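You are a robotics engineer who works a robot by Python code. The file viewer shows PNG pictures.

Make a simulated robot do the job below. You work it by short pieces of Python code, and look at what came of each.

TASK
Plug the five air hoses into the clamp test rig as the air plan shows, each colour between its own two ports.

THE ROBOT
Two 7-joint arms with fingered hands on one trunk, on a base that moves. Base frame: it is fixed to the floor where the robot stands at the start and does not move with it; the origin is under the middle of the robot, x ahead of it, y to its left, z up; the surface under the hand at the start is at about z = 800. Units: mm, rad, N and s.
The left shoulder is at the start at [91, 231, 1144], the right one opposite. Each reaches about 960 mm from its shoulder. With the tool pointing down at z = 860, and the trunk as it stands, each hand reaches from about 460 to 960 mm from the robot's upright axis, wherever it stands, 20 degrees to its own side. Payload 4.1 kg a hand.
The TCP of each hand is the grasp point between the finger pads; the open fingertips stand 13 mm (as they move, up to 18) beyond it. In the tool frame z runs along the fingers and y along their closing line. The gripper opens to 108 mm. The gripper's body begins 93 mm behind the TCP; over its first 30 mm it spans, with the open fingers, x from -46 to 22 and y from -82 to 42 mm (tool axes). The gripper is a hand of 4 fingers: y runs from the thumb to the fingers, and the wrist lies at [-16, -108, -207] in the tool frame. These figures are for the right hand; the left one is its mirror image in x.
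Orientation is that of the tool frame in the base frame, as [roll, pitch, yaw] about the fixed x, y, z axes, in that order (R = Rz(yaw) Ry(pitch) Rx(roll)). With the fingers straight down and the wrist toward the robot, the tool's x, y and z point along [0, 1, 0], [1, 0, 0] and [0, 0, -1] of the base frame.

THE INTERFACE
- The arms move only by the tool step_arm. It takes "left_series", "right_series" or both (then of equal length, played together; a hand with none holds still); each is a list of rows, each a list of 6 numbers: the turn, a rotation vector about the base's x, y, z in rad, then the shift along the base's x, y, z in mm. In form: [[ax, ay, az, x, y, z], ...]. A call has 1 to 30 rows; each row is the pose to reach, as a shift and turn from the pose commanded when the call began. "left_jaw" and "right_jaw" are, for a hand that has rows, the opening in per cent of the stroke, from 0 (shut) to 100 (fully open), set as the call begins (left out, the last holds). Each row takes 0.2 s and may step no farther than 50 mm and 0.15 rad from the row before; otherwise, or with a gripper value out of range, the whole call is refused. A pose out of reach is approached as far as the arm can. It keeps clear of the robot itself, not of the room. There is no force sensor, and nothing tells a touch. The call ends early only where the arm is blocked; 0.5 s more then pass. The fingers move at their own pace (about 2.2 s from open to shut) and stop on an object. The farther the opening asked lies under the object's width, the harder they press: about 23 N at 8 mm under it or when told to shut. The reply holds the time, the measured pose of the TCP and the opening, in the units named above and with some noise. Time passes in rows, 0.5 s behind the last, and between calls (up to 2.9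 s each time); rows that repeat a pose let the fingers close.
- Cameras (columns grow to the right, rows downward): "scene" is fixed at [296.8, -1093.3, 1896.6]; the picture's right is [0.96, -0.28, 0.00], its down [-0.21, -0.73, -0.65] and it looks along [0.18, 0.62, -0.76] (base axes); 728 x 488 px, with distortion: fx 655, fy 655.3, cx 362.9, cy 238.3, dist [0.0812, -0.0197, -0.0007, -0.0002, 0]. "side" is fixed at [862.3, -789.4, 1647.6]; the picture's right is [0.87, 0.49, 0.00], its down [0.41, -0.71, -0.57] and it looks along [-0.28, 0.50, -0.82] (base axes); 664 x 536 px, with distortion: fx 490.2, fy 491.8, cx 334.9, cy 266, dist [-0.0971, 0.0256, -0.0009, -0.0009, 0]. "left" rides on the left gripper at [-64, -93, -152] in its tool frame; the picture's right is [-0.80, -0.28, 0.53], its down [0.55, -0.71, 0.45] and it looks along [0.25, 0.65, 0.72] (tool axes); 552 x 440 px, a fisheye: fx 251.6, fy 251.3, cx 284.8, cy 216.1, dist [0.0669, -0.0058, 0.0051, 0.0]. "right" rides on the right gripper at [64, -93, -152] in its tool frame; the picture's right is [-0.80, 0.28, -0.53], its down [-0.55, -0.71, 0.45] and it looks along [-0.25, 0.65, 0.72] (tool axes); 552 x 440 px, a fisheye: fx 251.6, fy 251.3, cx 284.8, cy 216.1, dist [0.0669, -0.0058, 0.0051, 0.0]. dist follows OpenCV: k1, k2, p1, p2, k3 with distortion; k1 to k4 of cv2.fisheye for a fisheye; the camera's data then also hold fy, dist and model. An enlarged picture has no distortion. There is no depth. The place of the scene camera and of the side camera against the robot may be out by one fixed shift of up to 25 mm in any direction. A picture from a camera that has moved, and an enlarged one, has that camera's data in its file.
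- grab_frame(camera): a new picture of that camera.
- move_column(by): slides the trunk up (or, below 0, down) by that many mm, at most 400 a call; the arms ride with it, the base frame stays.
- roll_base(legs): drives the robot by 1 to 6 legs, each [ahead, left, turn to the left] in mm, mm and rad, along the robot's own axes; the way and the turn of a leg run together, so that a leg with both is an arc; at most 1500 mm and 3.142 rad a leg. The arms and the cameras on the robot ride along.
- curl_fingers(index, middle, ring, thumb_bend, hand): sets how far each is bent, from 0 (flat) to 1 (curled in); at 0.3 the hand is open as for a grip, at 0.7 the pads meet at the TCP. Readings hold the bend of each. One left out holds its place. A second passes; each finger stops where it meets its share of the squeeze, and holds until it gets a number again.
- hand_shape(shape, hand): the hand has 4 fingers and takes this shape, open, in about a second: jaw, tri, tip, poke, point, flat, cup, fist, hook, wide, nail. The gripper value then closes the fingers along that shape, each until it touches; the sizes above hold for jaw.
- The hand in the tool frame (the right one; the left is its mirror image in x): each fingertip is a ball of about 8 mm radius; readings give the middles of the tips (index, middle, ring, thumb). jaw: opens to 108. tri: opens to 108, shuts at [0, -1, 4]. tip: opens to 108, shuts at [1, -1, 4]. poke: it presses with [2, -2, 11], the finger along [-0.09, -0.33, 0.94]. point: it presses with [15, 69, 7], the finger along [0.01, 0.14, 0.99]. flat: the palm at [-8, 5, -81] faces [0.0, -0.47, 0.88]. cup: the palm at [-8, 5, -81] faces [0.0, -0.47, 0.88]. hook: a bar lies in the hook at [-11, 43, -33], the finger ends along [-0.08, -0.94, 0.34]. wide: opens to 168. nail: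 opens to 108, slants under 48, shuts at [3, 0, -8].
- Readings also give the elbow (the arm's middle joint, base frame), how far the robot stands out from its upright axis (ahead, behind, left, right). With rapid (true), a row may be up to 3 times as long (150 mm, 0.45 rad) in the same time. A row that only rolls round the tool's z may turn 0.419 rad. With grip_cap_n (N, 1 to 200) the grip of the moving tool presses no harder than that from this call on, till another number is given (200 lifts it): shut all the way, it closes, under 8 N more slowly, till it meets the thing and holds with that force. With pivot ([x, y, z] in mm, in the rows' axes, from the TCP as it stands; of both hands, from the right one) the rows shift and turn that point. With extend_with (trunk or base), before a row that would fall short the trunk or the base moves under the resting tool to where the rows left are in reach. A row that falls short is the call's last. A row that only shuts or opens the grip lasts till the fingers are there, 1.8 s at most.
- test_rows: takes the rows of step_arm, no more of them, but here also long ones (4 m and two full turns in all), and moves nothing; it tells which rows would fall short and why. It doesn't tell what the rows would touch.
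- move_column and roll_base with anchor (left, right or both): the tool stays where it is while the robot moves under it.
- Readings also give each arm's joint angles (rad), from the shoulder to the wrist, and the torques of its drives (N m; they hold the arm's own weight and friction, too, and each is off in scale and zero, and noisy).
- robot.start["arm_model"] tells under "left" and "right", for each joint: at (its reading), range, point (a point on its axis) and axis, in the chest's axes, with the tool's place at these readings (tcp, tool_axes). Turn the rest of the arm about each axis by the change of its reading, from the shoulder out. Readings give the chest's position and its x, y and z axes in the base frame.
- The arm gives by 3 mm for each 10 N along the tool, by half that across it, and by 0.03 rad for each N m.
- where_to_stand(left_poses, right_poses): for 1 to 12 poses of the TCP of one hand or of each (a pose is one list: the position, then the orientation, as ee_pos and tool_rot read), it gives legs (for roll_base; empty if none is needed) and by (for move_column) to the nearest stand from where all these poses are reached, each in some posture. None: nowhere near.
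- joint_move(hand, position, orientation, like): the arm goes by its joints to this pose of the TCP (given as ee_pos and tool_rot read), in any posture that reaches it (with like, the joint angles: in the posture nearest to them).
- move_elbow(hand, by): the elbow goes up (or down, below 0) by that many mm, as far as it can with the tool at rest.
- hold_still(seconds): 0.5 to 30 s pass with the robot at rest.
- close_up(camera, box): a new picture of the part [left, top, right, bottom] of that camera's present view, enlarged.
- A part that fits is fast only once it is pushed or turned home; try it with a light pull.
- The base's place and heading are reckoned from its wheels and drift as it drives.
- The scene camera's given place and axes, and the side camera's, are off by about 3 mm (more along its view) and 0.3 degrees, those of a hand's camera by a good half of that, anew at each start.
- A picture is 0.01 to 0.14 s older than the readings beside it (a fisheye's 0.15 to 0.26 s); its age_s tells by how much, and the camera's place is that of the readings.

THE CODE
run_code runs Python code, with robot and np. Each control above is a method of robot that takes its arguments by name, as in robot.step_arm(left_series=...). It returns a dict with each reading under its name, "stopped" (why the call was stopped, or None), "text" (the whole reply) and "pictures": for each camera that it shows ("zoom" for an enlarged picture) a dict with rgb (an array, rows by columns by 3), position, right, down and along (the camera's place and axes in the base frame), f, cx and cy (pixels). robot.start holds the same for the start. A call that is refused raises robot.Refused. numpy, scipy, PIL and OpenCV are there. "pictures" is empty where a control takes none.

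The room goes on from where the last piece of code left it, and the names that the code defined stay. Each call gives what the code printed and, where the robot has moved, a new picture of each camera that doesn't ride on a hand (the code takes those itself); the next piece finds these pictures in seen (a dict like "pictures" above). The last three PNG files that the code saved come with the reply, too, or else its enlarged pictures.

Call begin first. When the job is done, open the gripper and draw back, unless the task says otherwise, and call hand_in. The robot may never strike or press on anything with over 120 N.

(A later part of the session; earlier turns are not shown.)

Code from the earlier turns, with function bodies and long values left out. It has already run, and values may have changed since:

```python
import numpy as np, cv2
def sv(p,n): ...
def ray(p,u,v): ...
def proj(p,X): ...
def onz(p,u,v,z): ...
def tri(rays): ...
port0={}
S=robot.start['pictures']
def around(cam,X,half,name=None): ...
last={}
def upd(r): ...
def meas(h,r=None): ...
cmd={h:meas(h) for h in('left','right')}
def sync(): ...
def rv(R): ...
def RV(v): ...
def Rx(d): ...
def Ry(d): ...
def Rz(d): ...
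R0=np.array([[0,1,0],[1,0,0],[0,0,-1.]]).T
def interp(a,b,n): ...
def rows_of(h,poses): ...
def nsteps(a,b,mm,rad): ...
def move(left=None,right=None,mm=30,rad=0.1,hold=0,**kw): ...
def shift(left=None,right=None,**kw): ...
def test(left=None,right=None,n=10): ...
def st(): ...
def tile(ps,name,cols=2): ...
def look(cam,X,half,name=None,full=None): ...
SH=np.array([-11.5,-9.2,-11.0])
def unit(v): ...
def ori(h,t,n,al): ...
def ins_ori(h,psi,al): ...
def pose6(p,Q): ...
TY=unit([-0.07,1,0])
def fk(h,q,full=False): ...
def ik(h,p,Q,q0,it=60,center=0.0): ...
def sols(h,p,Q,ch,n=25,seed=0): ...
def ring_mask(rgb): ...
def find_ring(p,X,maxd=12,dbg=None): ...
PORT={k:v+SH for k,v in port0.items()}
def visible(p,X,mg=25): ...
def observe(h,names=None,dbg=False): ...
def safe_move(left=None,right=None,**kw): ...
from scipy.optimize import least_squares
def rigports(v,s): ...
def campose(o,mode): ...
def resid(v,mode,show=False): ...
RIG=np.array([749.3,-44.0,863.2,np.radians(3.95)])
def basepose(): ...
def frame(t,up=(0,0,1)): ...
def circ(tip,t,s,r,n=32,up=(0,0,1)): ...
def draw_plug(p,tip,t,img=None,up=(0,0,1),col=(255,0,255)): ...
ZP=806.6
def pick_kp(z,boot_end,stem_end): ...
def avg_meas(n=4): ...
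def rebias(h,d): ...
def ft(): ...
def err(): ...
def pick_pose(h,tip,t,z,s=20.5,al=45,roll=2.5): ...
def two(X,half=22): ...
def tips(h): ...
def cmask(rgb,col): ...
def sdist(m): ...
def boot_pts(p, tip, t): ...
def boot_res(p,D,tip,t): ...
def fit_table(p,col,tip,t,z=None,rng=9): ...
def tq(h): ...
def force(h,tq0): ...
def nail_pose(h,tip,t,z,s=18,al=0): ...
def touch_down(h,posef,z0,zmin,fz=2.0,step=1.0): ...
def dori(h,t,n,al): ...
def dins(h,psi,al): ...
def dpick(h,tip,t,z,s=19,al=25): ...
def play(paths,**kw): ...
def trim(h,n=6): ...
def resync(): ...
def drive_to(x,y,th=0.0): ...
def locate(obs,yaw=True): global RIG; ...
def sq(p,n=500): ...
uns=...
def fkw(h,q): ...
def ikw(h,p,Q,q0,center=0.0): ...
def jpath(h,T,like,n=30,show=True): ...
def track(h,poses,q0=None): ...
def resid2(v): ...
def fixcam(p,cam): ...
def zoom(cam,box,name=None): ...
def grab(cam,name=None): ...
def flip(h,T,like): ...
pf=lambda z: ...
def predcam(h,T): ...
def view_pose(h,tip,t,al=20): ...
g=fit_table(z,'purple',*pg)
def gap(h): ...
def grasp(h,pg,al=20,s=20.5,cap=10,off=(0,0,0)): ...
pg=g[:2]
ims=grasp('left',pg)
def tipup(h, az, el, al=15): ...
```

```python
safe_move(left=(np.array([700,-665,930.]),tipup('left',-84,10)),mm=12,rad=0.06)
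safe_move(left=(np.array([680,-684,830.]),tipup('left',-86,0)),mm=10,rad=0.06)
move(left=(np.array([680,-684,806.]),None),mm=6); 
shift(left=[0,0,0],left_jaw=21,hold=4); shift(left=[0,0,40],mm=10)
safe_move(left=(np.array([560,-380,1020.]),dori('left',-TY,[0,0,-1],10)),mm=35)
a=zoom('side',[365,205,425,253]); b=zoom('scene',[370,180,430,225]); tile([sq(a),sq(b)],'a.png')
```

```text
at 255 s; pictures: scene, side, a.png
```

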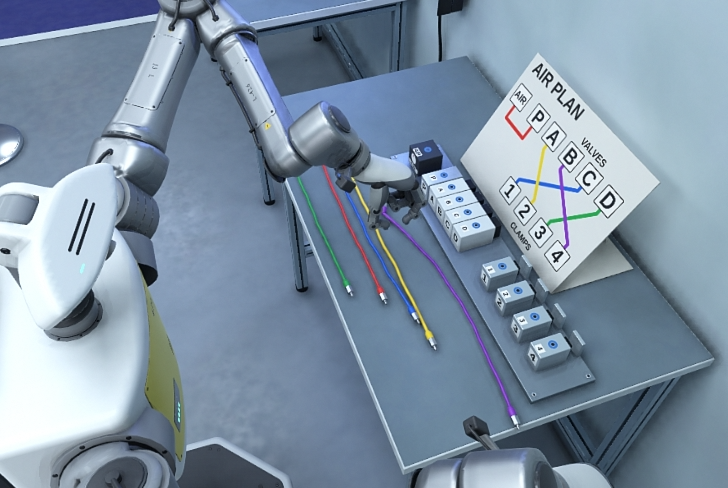

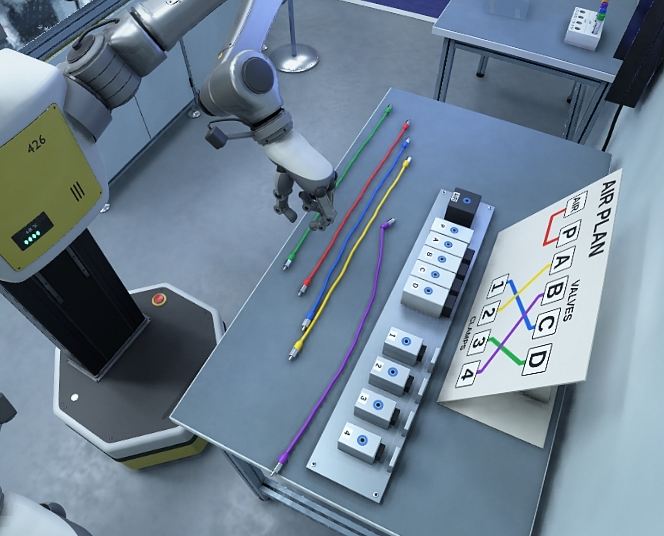

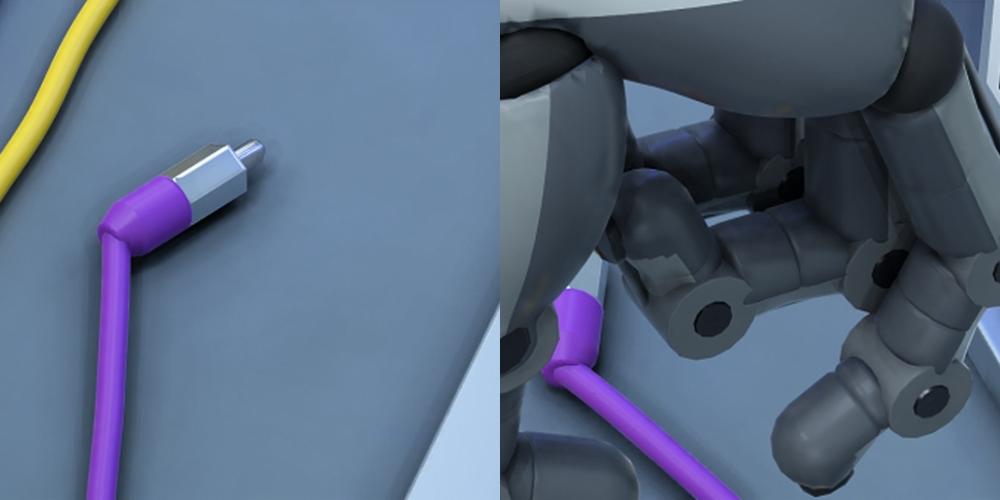

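```python
def park(hs=('left','right'),z=1040):
    b=basepose(); T={h:(np.array([b[0]+580,b[1]+(330 if h=='left' else -330),z]),R0) for h in hs}
    return safe_move(**T,mm=40,rad=0.12)
park(); drive_to(10,-300); st()
a=zoom('side',[365,205,425,253]); b=onz(a,*uns(a,(115,235)),ZP-SH[2])+SH; tp=onz(a,*uns(a,(260,148)),ZP-SH[2])+SH; pg=(tp,unit(tp-b)); print(pg,np.linalg.norm(tp-b))
safe_move(right=(view_pose('right',*pg)[0]+[0,0,90],view_pose('right',*pg)[1]),mm=40); safe_move(right=view_pose('right',*pg),hold=1); st()
o2,_=observe('right',['AIR','P','A','B','C']); locate([o2])
z=look('right',pg[0]-pg[1]*22,36); g=fit_table(z,'purple',*pg); print(g)
tile([sq(draw_plug(z,g[0],g[1])),sq(grab('right'))],'a.png')
```

```text
left [ 588.5   34.8 1039.7] err [0. 0. 0.] rot err deg [0.   0.03 0.13] w 23.6 q [1.913, 1.637, -1.815, 2.306, 1.251, -1.016, 1.187] elb [212.0, 272.1, 1279.3]
right [ 590.4 -624.7 1040.1] err [0. 0. 0.] rot err deg [0.   0.09 0.36] w 23.7 q [1.667, 1.611, -1.517, 2.3, 1.251, -1.096, 1.178] elb [223.3, -874.5, 1252.5]
base [7.5, -300.0, -0.006] chest [9.9, -297.5, 1112.3] t 259.3
(array([ 620.27, -119.23,  806.6 ]), array([0.4 , 0.92, 0.  ])) 40.58900194751048
left [ 588.6   35.2 1040.4] err [0.1 0.4 0.7] rot err deg [0.   0.03 0.01] w 23.6 q [1.918, 1.637, -1.819, 2.309, 1.25, -1.018, 1.189] elb [214.9, 269.4, 1279.1]
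right [ 581.7 -182.   847.7] err [-0.54  0.2  -2.17] rot err deg [-0.23  0.06  0.19] w 23.7 q [1.538, 0.412, -1.662, 2.019, 0.719, -1.525, 2.599] elb [483.6, -552.6, 1120.6]
base [7.5, -300.2, -0.006] chest [11.0, -296.5, 1112.5] t 264.0
rig [753.73 -48.08 863.2 ] 3.39 rms 0.19 shift at D [ 1.01 -2.89  0.  ] [['AIR', 'P', 'A', 'B', 'C']]
(array([ 627.86, -122.43,  806.6 ]), array([0.4 , 0.92, 0.  ]), 0.26750103277257403)
at 264 s; pictures: scene, side, a.png
```

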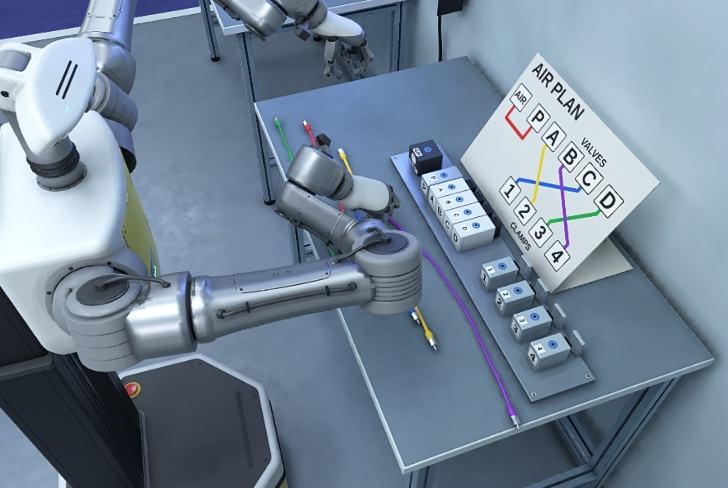

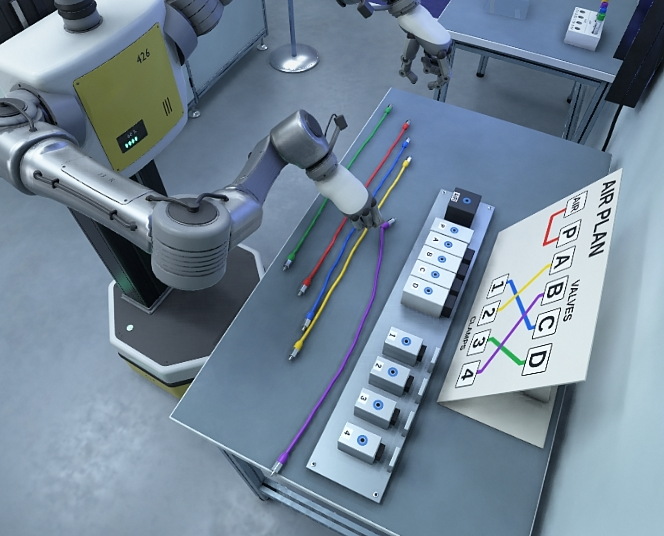

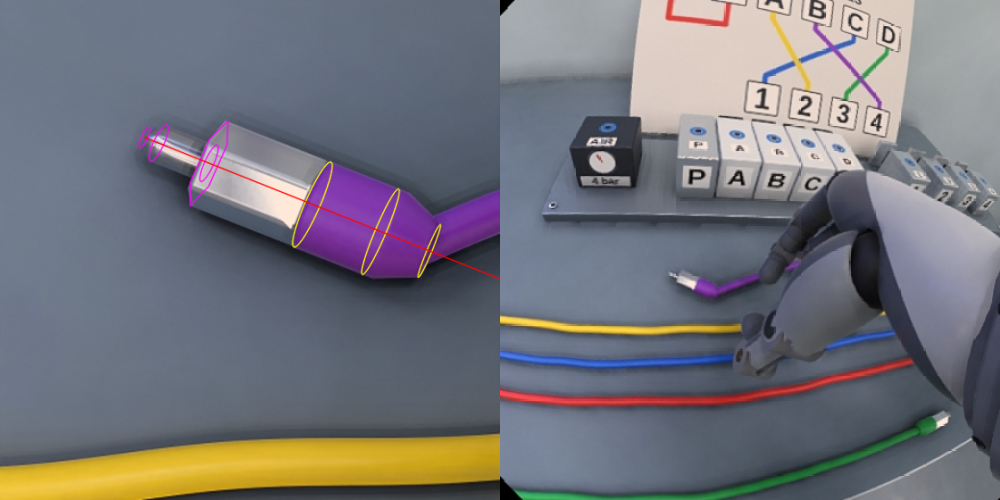

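```python
pg=g[:2]
def upori(h,az,al=15):
    a=np.radians(az); return dori(h,[0,0,1],[np.cos(a),np.sin(a),0],al)
def chain(h,Ts,mm=60,rad=0.2,start=None):
    P=[]; a=start or cmd[h]
    for T in Ts: P+=interp(a,T,nsteps(a,T,mm,rad)); a=T
    return P
def check(h,Ts):
    P=chain(h,Ts); o=track(h,P)
    for T in Ts:
        i=[k for k,x in enumerate(P) if np.allclose(x[0],T[0]) and np.allclose(x[1],T[1])][0]; print(T[0].round(0),o[i][0],round(o[i][1],1),round(o[i][2],2))
    P=chain(h,Ts,mm=140,rad=0.3)
    print(len(P),robot.test_rows(**{h+'_series':rows_of(h,P[:30])})['text'][:200].split('\n')[0])
TR=[dpick('right',*pg,830,al=20),(np.array([640,-220,1080.]),tipup('right',85,55)),(np.array([660,-230,1430.]),upori('right',50)),(np.array([760,-218,1430.]),upori('right',40)),
    (np.array([780,-480,1250.]),tipup('right',90,10)),(PORT['4']+[0,0,120],dins('right',10,15)),(PORT['4']+[0,0,10],dins('right',10,15))]
check('right',TR)
TL=[(np.array([640,-170,930.]),dins('left',-10,20)),(PORT['B']+[0,0,10],dins('left',-10,20))]
check('left',TL)
```

```text
[ 621. -139.  822.] [ 1.52  0.29 -1.68  1.77  0.72 -1.41  2.53] 0.0 0.47
[ 640. -220. 1080.] [ 1.28  0.88 -1.28  2.09  0.25 -0.67  2.68] 0.0 0.32
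[ 660. -230. 1430.] [ 1.6   0.59 -0.9   1.91  0.07 -1.43  3.  ] 0.0 0.0
[ 760. -218. 1430.] [ 1.64  0.45 -0.95  1.52 -0.04 -1.34  3.  ] 0.0 0.0
[ 780. -480. 1250.] [ 1.79  1.01 -1.13  1.32  1.66 -1.23  0.92] 0.0 0.77
[ 787. -602.  983.] [ 1.38  1.32 -1.8   1.62  0.81  0.51 -0.64] 0.0 0.77
[ 787. -602.  873.] [ 1.17  1.2  -1.74  1.52  0.88  0.56 -0.84] 0.0 0.83
24 every row is in reach
[ 640. -170.  930.] [ 1.55  1.07 -2.07  2.23 -0.41 -1.04  0.85] 0.0 0.28
[ 764. -218.  873.] [ 1.47  0.81 -1.99  1.73 -0.41 -0.81  0.97] 0.0 0.58
8 left hand would fall short: row 5, 6, 7, 8 (row 5: the arm would meet the other arm; short by 7.0 mm and 0.052 rad; the last pose is in reach with the trunk moved by -50.0 mm; with extend_with the rob
at 264 s; pictures: scene, side
```

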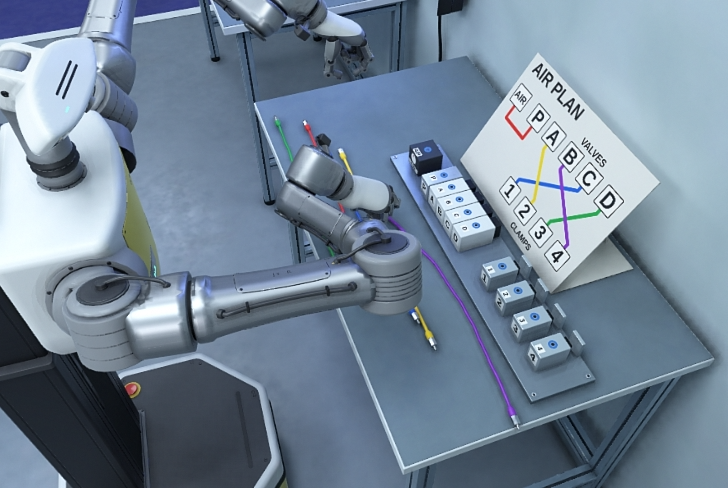

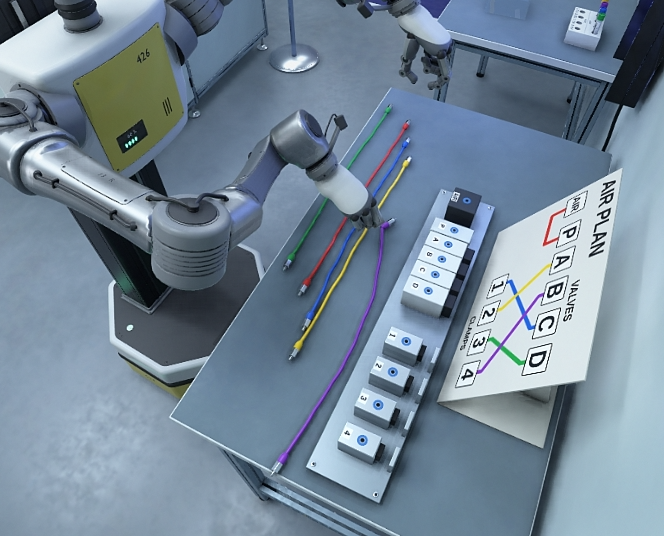

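```python
ims=grasp('right',pg); tile(ims,'a.png',3)
if gap('right')>16:
    safe_move(right=(np.array([635,-190,960.]),tipup('right',85,35)),mm=15,rad=0.08)
    safe_move(right=(np.array([650,-260,1150.]),tipup('right',88,70)),mm=15,rad=0.08); print(gap('right')); st()
    sv(look('right',meas('right')[0],40),'b.png')
```

```text
809.5 [ 0.75  0.19 -0.22] [0.13 0.68 0.93]
808.3 [0.34 0.08 0.66] [0.33 0.48 0.33]
807.3 [-0.7   0.13  2.81] [0.83 0.58 1.13]
gap 25.3
gap 19.4
20.0
left [ 588.6   34.9 1040.6] err [0.1 0.1 0.9] rot err deg [-0.   -0.03  0.01] w 23.6 q [1.915, 1.639, -1.815, 2.307, 1.25, -1.018, 1.187] elb [215.2, 272.0, 1279.4]
right [ 651.4 -258.9 1150.7] err [1.4 1.1 0.7] rot err deg [-0.15 -0.05 -0.2 ] w 4.0 q [1.091, 0.881, -0.97, 2.07, 0.311, -0.504, 2.604] elb [399.6, -756.7, 1046.1]
base [7.5, -300.2, -0.006] chest [10.8, -298.0, 1111.7] t 279.2
at 279 s; pictures: scene, side, a.png, b.png
```

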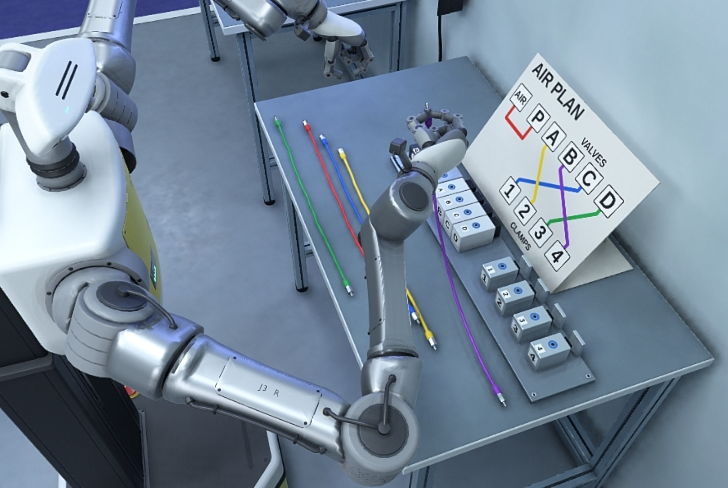

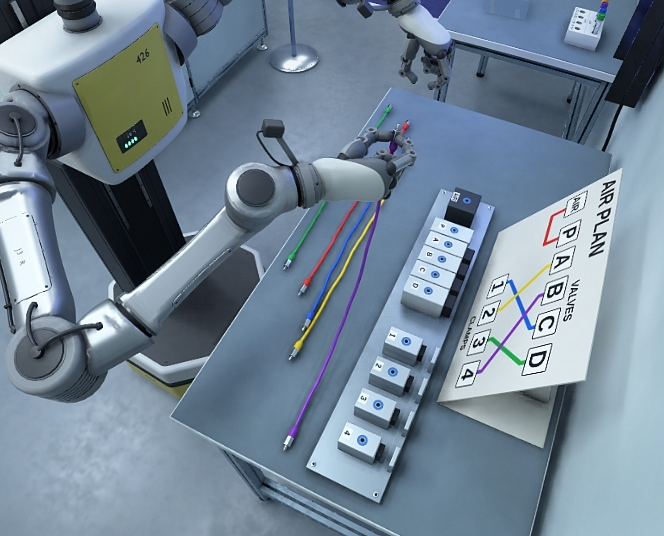

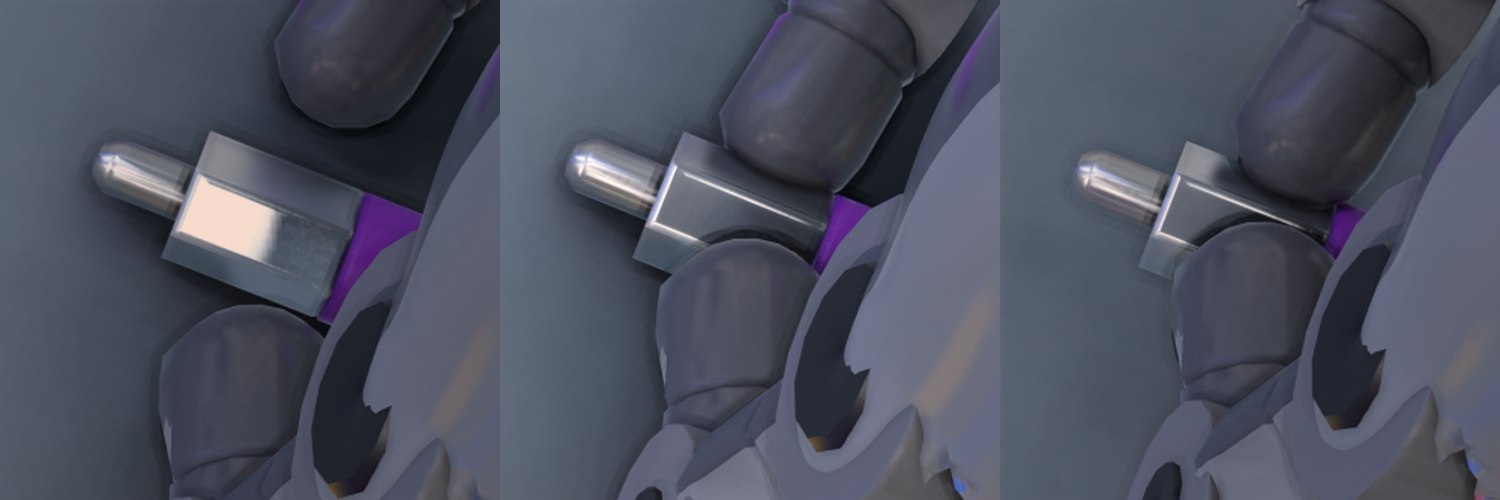

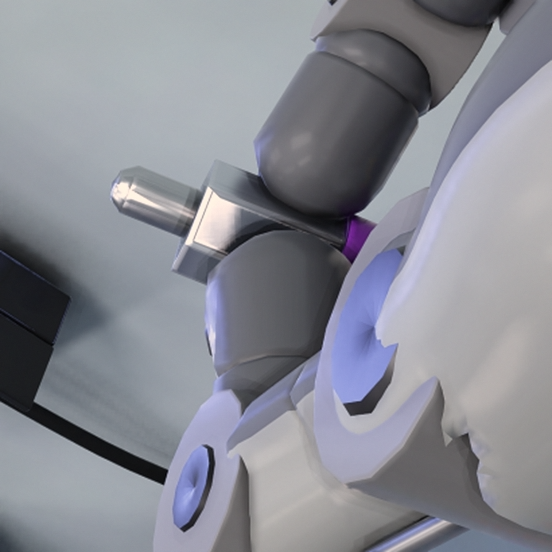

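```python
safe_move(right=(np.array([660,-350,1330.]),upori('right',80)),mm=15,rad=0.08)
safe_move(right=(np.array([660,-330,1440.]),upori('right',75)),mm=8,rad=0.08)
safe_move(right=(np.array([690,-218,1450.]),upori('right',72)),mm=8,rad=0.08); print(gap('right')); st()
sv(look('right',meas('right')[0],40),'b.png')
```

```text
20.6
left [ 588.5   34.9 1040.6] err [0.  0.1 0.9] rot err deg [ 0.06 -0.03  0.01] w 23.6 q [1.913, 1.639, -1.812, 2.309, 1.25, -1.019, 1.189] elb [214.4, 271.5, 1279.7]
right [ 687.3 -216.9 1449.3] err [-2.7  1.1 -0.7] rot err deg [-0.19 -0.03  0.16] w 4.1 q [1.445, 0.473, -0.574, 1.782, 0.298, -0.983, 2.618] elb [476.3, -587.9, 1122.6]
base [7.5, -300.2, -0.006] chest [11.6, -297.1, 1112.2] t 290.6
at 291 s; pictures: scene, side, b.png
```

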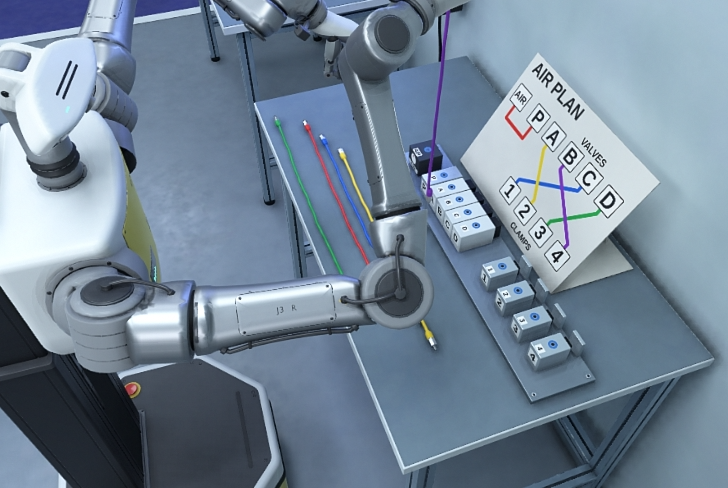

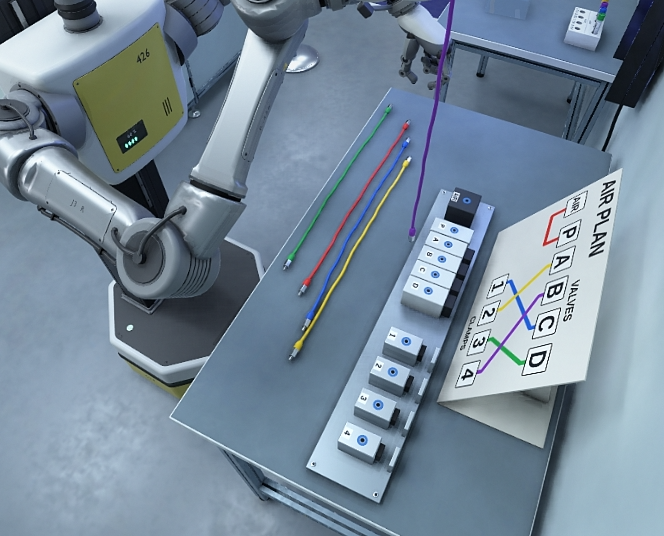

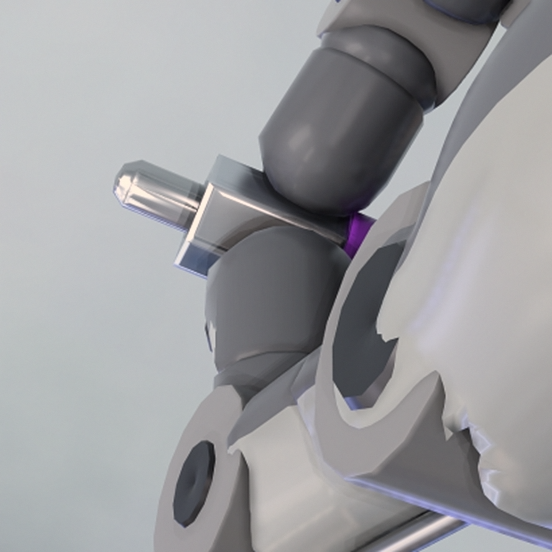

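```python
def upd_SH():
    global SH
    SH=np.mean([PORT[k]-port0[k] for k in('A','B','C','D')],0); return SH
print(upd_SH())
X=tri([ray(S['side'],412,236),ray(S['scene'],430,196)]); print(X[0]+SH,X[1]); X=X[0]+SH
safe_move(left=(np.array([610,-120,980.]),dins('left',0,30)),mm=35,rad=0.1)
safe_move(left=(np.array([X[0]-50,X[1]+10,X[2]+25]),dins('left',0,20)),mm=20,hold=2); st()
V=two(X,22); zl=look('left',X,36)
tile([sq(v) for v in V]+[sq(zl)],'a.png',3); grab('left','b.png')
```

```text
[ -6.08 -13.06 -12.83]
[ 694.89 -216.59  890.68] [0.19091863789182387, 0.19091863789179928]
left [ 643.8 -205.   915.3] err [-1.09  1.59 -0.38] rot err deg [-0.17  0.03  0.24] w 23.6 q [1.309, 1.079, -1.805, 2.164, -0.482, -0.81, 0.689] elb [380.3, 196.3, 1125.6]
right [ 690.  -217.  1450.1] err [0.  1.  0.1] rot err deg [-0.19 -0.03  0.16] w 3.7 q [1.44, 0.471, -0.574, 1.784, 0.295, -0.983, 2.618] elb [478.3, -587.4, 1124.6]
base [7.5, -300.2, -0.006] chest [12.9, -296.1, 1114.6] t 297.9
at 298 s; pictures: scene, side, a.png, b.png
```

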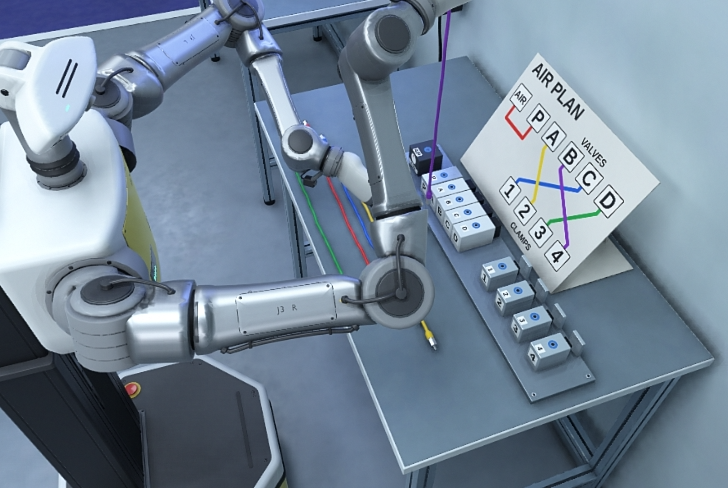

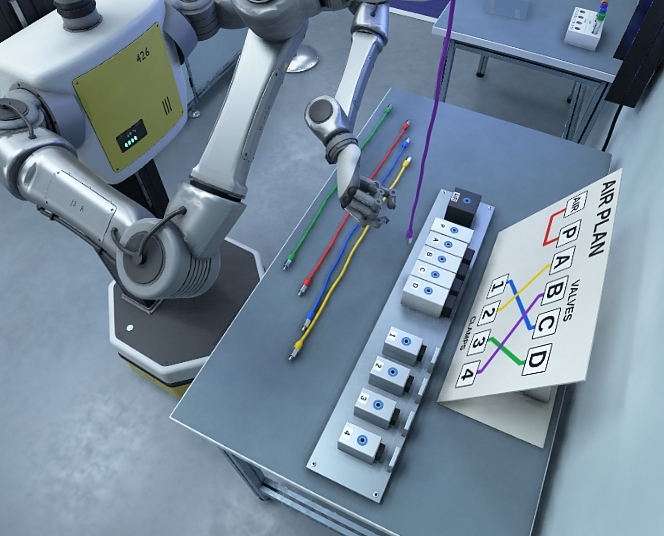

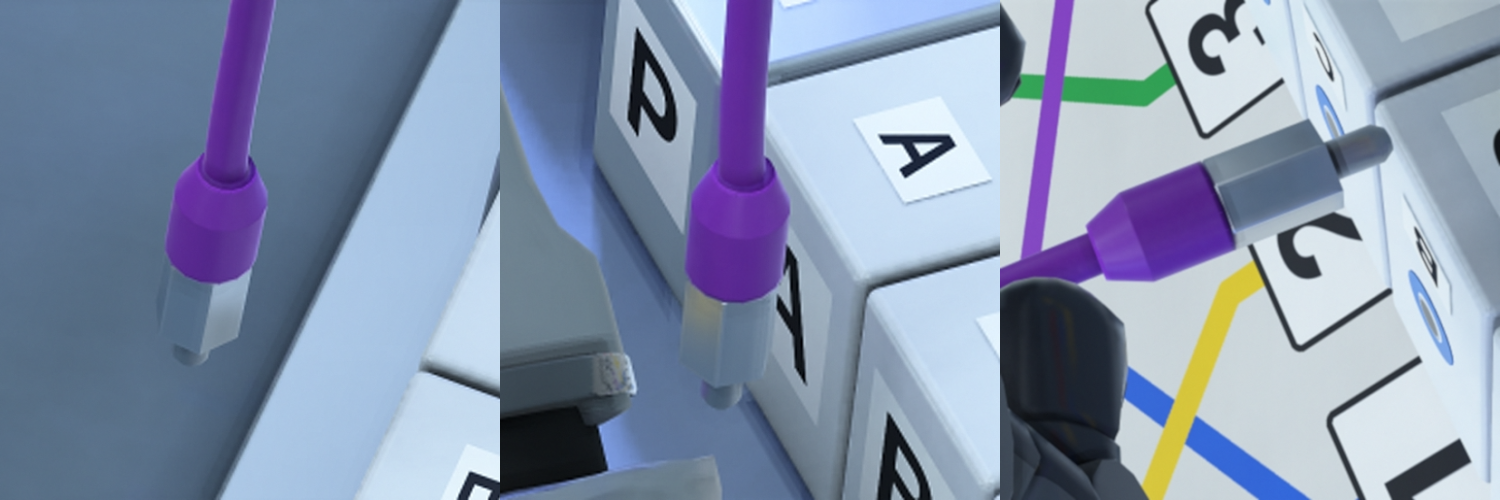

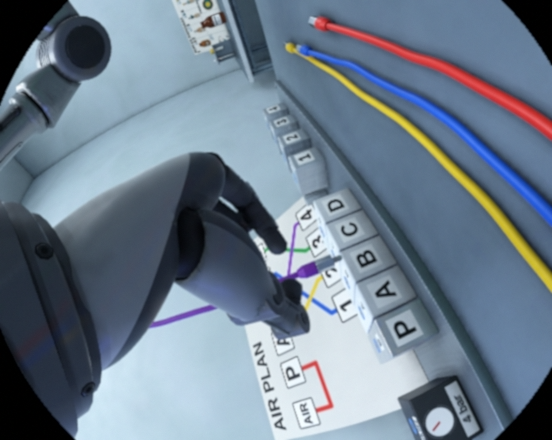

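```python
d0=port0['4']-port0['AIR']; YAW0=np.arctan2(d0[0],-d0[1])
def tofix(X,k): return RV([0,0,YAW0-RIG[3]])@(np.array(X)-PORT[k])+port0[k]
def flook(cam,X,k,half=22):
    p=dict(look(cam,tofix(X,k),half)); R=RV([0,0,RIG[3]-YAW0])
    p['position']=R@(p['position']-port0[k])+PORT[k]
    for a in('right','down','along'): p[a]=R@p[a]
    return p
def fit_free(views,col,tip,t,kps=(),wt=0.0):
    Ds=[sdist(cmask(p['rgb'],col)) for p in views]; t=unit(t); a,b=frame(t); c0=tip-t*31
    def mk(v): tt=unit(t+(a*v[3]+b*v[4])/20); return c0+v[:3]+tt*31,tt
    def res(v):
        tp,tt=mk(v); r=[boot_res(p,D,tp,tt) for p,D in zip(views,Ds)]
        for p,uv,s in kps:
            o,d=ray(p,*uv); X=tp-tt*s-o; r.append(3*(X-d*(X@d)))
        return np.concatenate(r+[v[3:]*wt])
    f=least_squares(res,np.zeros(5),loss='soft_l1',f_scale=1.5,max_nfev=60)
    f=least_squares(res,f.x,loss='cauchy',f_scale=0.4,max_nfev=60)
    return (*mk(f.x),float(np.median(np.abs(f.fun))))
def show(views,tip,t,name='a.png',marks=()):
    ims=[]
    for p in views:
        im=draw_plug(p,tip,t)
        for M in marks:
            u,v=proj(p,M); cv2.drawMarker(im,(int(round(u)),int(round(v))),(0,255,0),cv2.MARKER_CROSS,14,1)
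        ims.append(sq(im))
    tile(ims,name,min(3,len(ims)))
def views3(X,k,h='left'): return [flook('side',X,k),flook('scene',X,k),look(h,X,36)]
for i in range(2):
    V=views3(X,'B'); g=fit_free(V[:2],'purple',X+[0,0,-20] if i==0 else g[0],[0,0,-1]); print(g,last['clock'])
g3=fit_free(V,'purple',*g[:2]); print(g3)
show(V,*g[:2])
```

```text
(array([ 689.65, -220.5 ,  867.54]), array([-0.03, -0.01, -1.  ]), 0.20722790871719393) 297.9
(array([ 690.4 , -220.04,  867.55]), array([-0.01,  0.01, -1.  ]), 0.20864055284065583) 297.9
(array([ 690.45, -220.63,  867.5 ]), array([-0.  , -0.01, -1.  ]), 0.2629490984140641)
at 298 s; pictures: a.png
```

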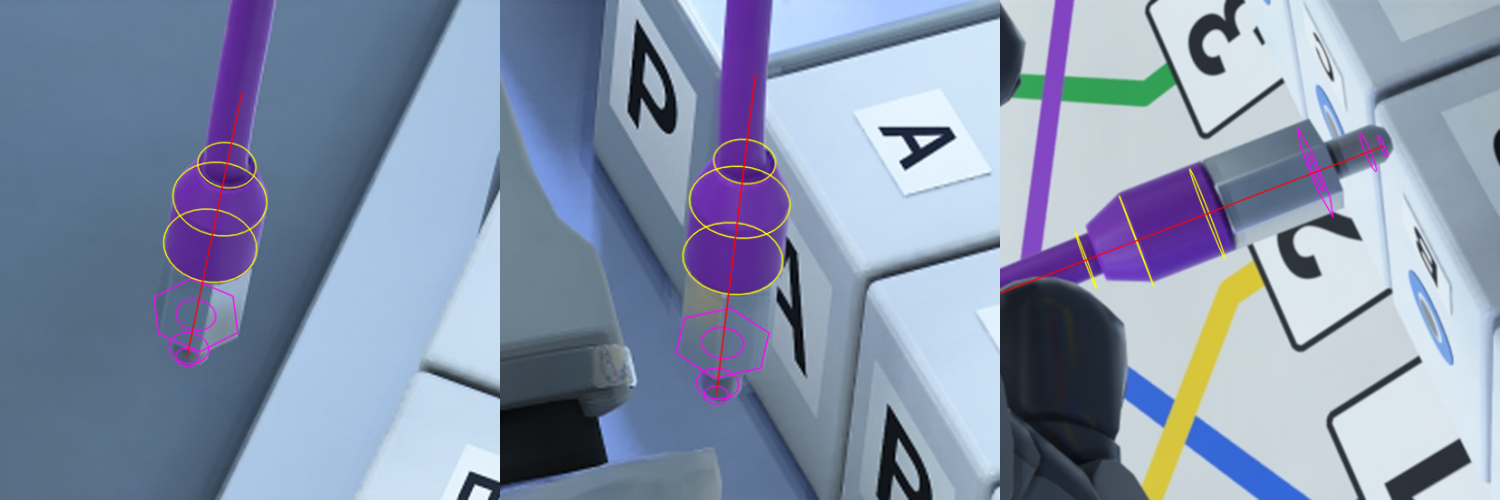

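```python
k='B'; tip=g3[0]+[0,0,-1]
def smooth(h,d,n):
    p0,Q=cmd[h]; f=(1-np.cos(np.pi*np.arange(1,n+1)/n))/2
    return play({h:[(p0+np.array(d,float)*x,Q) for x in f]})
smooth('right',[0,0,12],4); d=PORT[k]-tip; d[2]=0; smooth('right',d,22)
safe_move(left=(PORT[k]+[-60,5,50],dins('left',0,20)),mm=20,hold=2)
upd(robot.hold_still(seconds=3))
for i in range(2):
    V=views3(PORT[k]+[0,0,25],k); g=fit_free(V[:2],'purple',PORT[k]+[0,0,15],[0,0,-1],wt=0.3); print(g[0]-PORT[k],g[1:],last['clock'])
show(V,*g[:2],marks=[PORT[k]])
```

```text
[ 1.88  0.74 16.35] (array([ 0.01,  0.04, -1.  ]), 0.19030837834169465) 309.6
[ 1.82  0.26 16.2 ] (array([ 0.01,  0.02, -1.  ]), 0.19641026423168764) 309.6
at 310 s; pictures: scene, side, a.png
```

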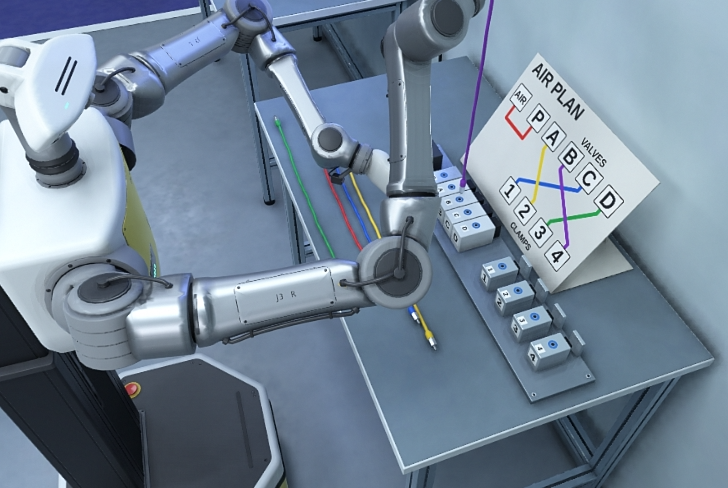

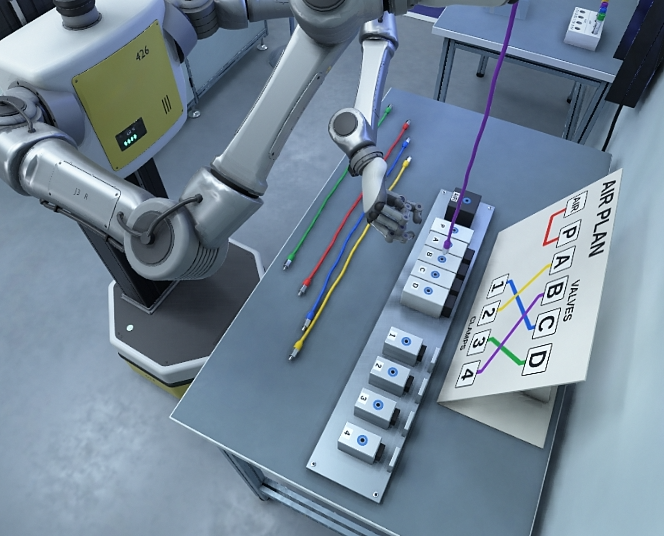

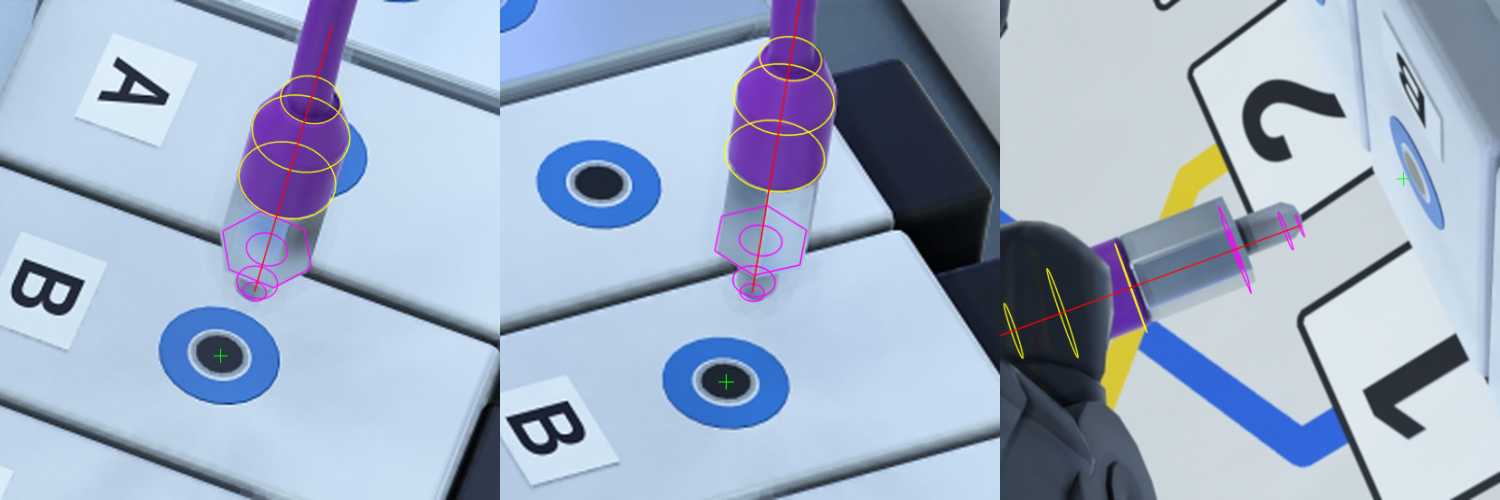

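```python
def ring_centre(p,X,maxd=13):
    uv=proj(p,X); sc=p['f']/((X-p['position'])@p['along'])
    m=ring_mask(p['rgb']).astype(np.uint8); m=cv2.morphologyEx(m,cv2.MORPH_OPEN,np.ones((2,2),np.uint8))
    n,lab,stats,cen=cv2.connectedComponentsWithStats(m)
    keep=[i for i in range(1,n) if stats[i,4]>25 and np.hypot(*(cen[i]-uv))<maxd*sc*0.8 and max(stats[i,2:4])<30*sc]
    if not keep: return None
    pts=np.argwhere(np.isin(lab,keep))[:,::-1].astype(np.float32)
    (cx,cy),(w,h),a=cv2.minAreaRect(pts)
    M=cv2.moments(cv2.convexHull(pts))
    return np.array([M['m10']/M['m00'],M['m01']/M['m00']]),max(w,h)/sc
def reg_delta(p,k):
    r=ring_centre(p,PORT[k])
    if r is None: return None
    o,d=ray(p,*r[0]); X=PORT[k]-o; return X-d*(X@d),r[1]
def moved(p,dl): p=dict(p); p['position']=p['position']+dl; return p
DL,w=reg_delta(V[2],k); print(DL,w)
smooth('right',[-1.8,0.3,-13],8); upd(robot.hold_still(seconds=1))
def measure(k,col,h,dl,guess,cams=('side','scene'),name='a.png',wt=0.3,t0=(0,0,-1)):
    X=np.array(guess)+[0,0,14]
    V=[flook(c,X,k) for c in cams]+([moved(look(h,X,36),dl)] if h else [])
    g=fit_free(V,col,np.array(guess,float),t0,wt=wt); print('offset',g[0]-PORT[k],'dir',g[1],'res',round(g[2],2))
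    show(V,*g[:2],name=name,marks=[PORT[k]]); return g,V
g,V=measure(k,'purple','left',DL,PORT[k]+[0,0,5])
```

```text
[ 0.35 -0.18  2.33] 17.05638074856306
offset [-1.79 -0.73  4.02] dir [ 0.01  0.01 -1.  ] res 0.24
at 313 s; pictures: scene, side, a.png
```

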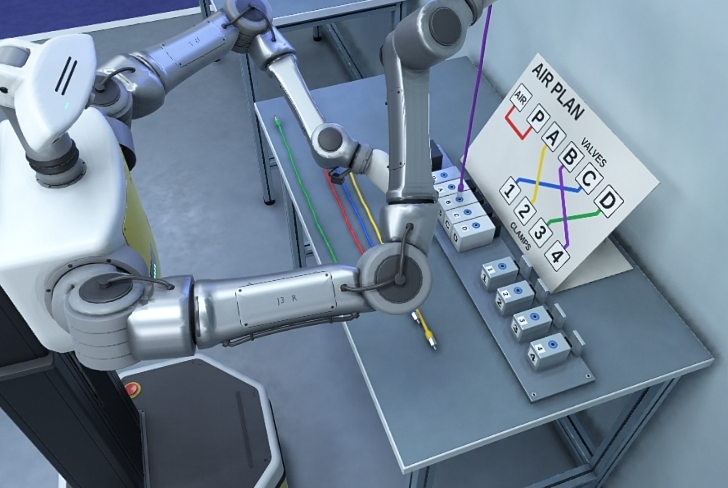

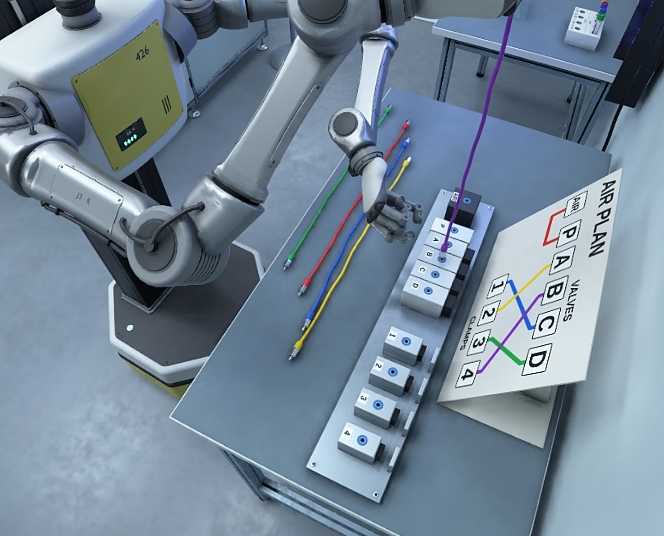

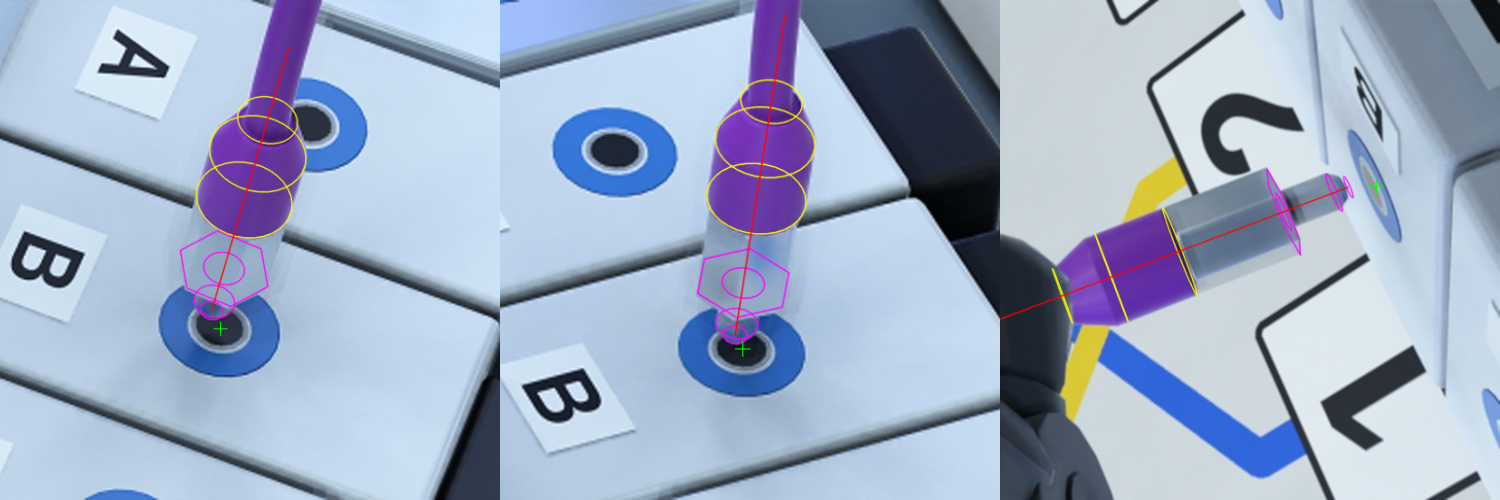

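```python
for i in range(5):
    upd(robot.hold_still(seconds=1.5))
    g,V=measure(k,'purple','left',DL,g[0]); e=g[0]-PORT[k]
    if np.hypot(*e[:2])<0.55: break
    smooth('right',[-0.8*e[0],-0.8*e[1],min(0,3-e[2])],4)
else: print('not settled')
if np.hypot(*e[:2])<0.55:
    smooth('right',[0,0,-e[2]-7],8); upd(robot.hold_still(seconds=1))
    g,V=measure(k,'purple','left',DL,PORT[k]+[0,0,-5],name='b.png')
print(gap('right'))
```

```text
offset [-1.88 -0.55  4.  ] dir [ 0.    0.01 -1.  ] res 0.26
offset [-0.07 -0.71  2.43] dir [ 0.    0.01 -1.  ] res 0.25
offset [-0.86  0.4   3.26] dir [ 0.    0.01 -1.  ] res 0.24
offset [ 1.41 -1.59  3.05] dir [ 0.01 -0.   -1.  ] res 0.26
offset [-0.48  1.01  2.7 ] dir [ 0.01 -0.   -1.  ] res 0.25
not settled
19.8
at 327 s; pictures: scene, side, a.png
```

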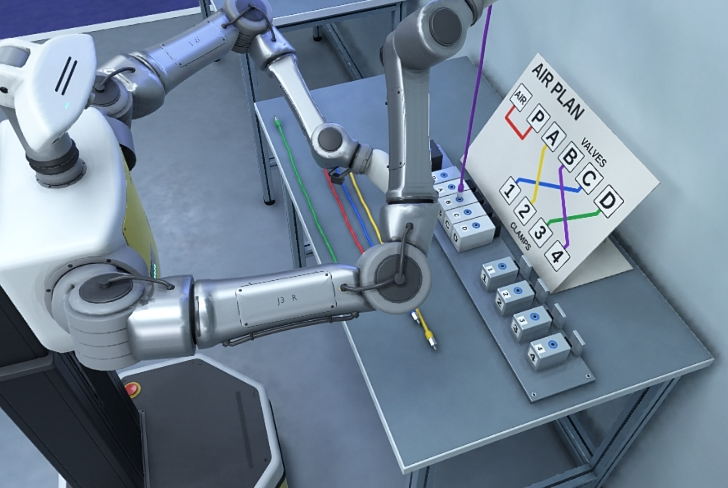

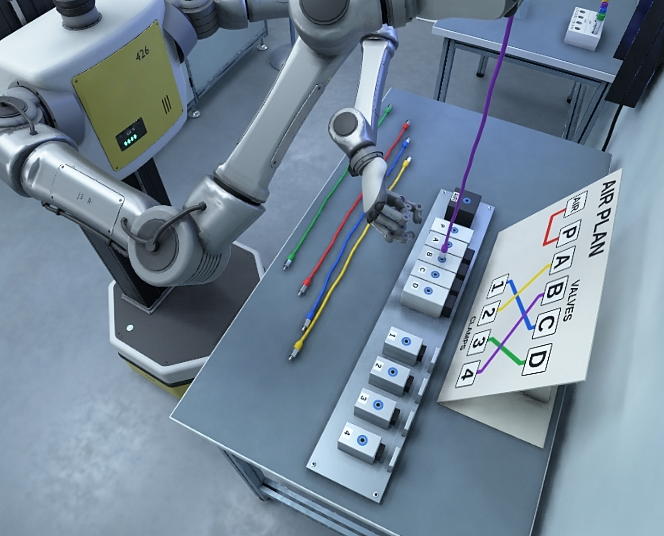

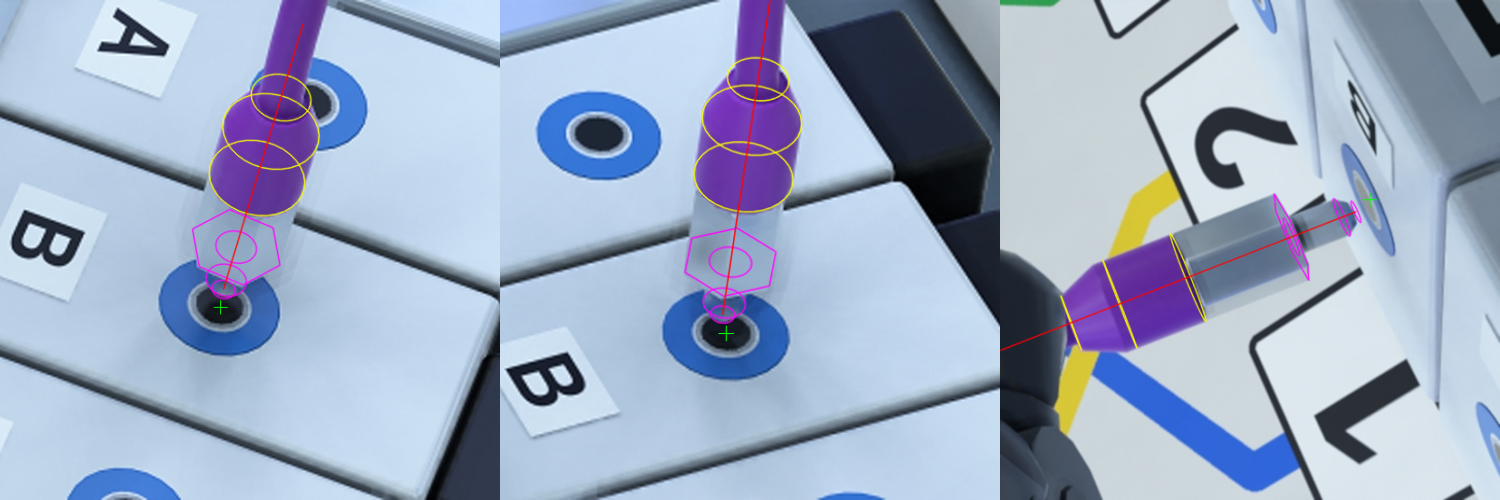

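```python
g,V=measure(k,'purple','left',DL,g[0]); e=g[0]-PORT[k]
smooth('right',[-0.4*e[0],-0.4*e[1],-e[2]-7],8); upd(robot.hold_still(seconds=1))
g,V=measure(k,'purple','left',DL,PORT[k]+[0,0,-3],name='a.png',wt=0.05)
```

```text
offset [-1.44  0.22  2.4 ] dir [-0.01  0.01 -1.  ] res 0.26
offset [ 3.93 -4.07 -2.  ] dir [ 0.11 -0.06 -0.99] res 8.47
at 330 s; pictures: scene, side, a.png
```

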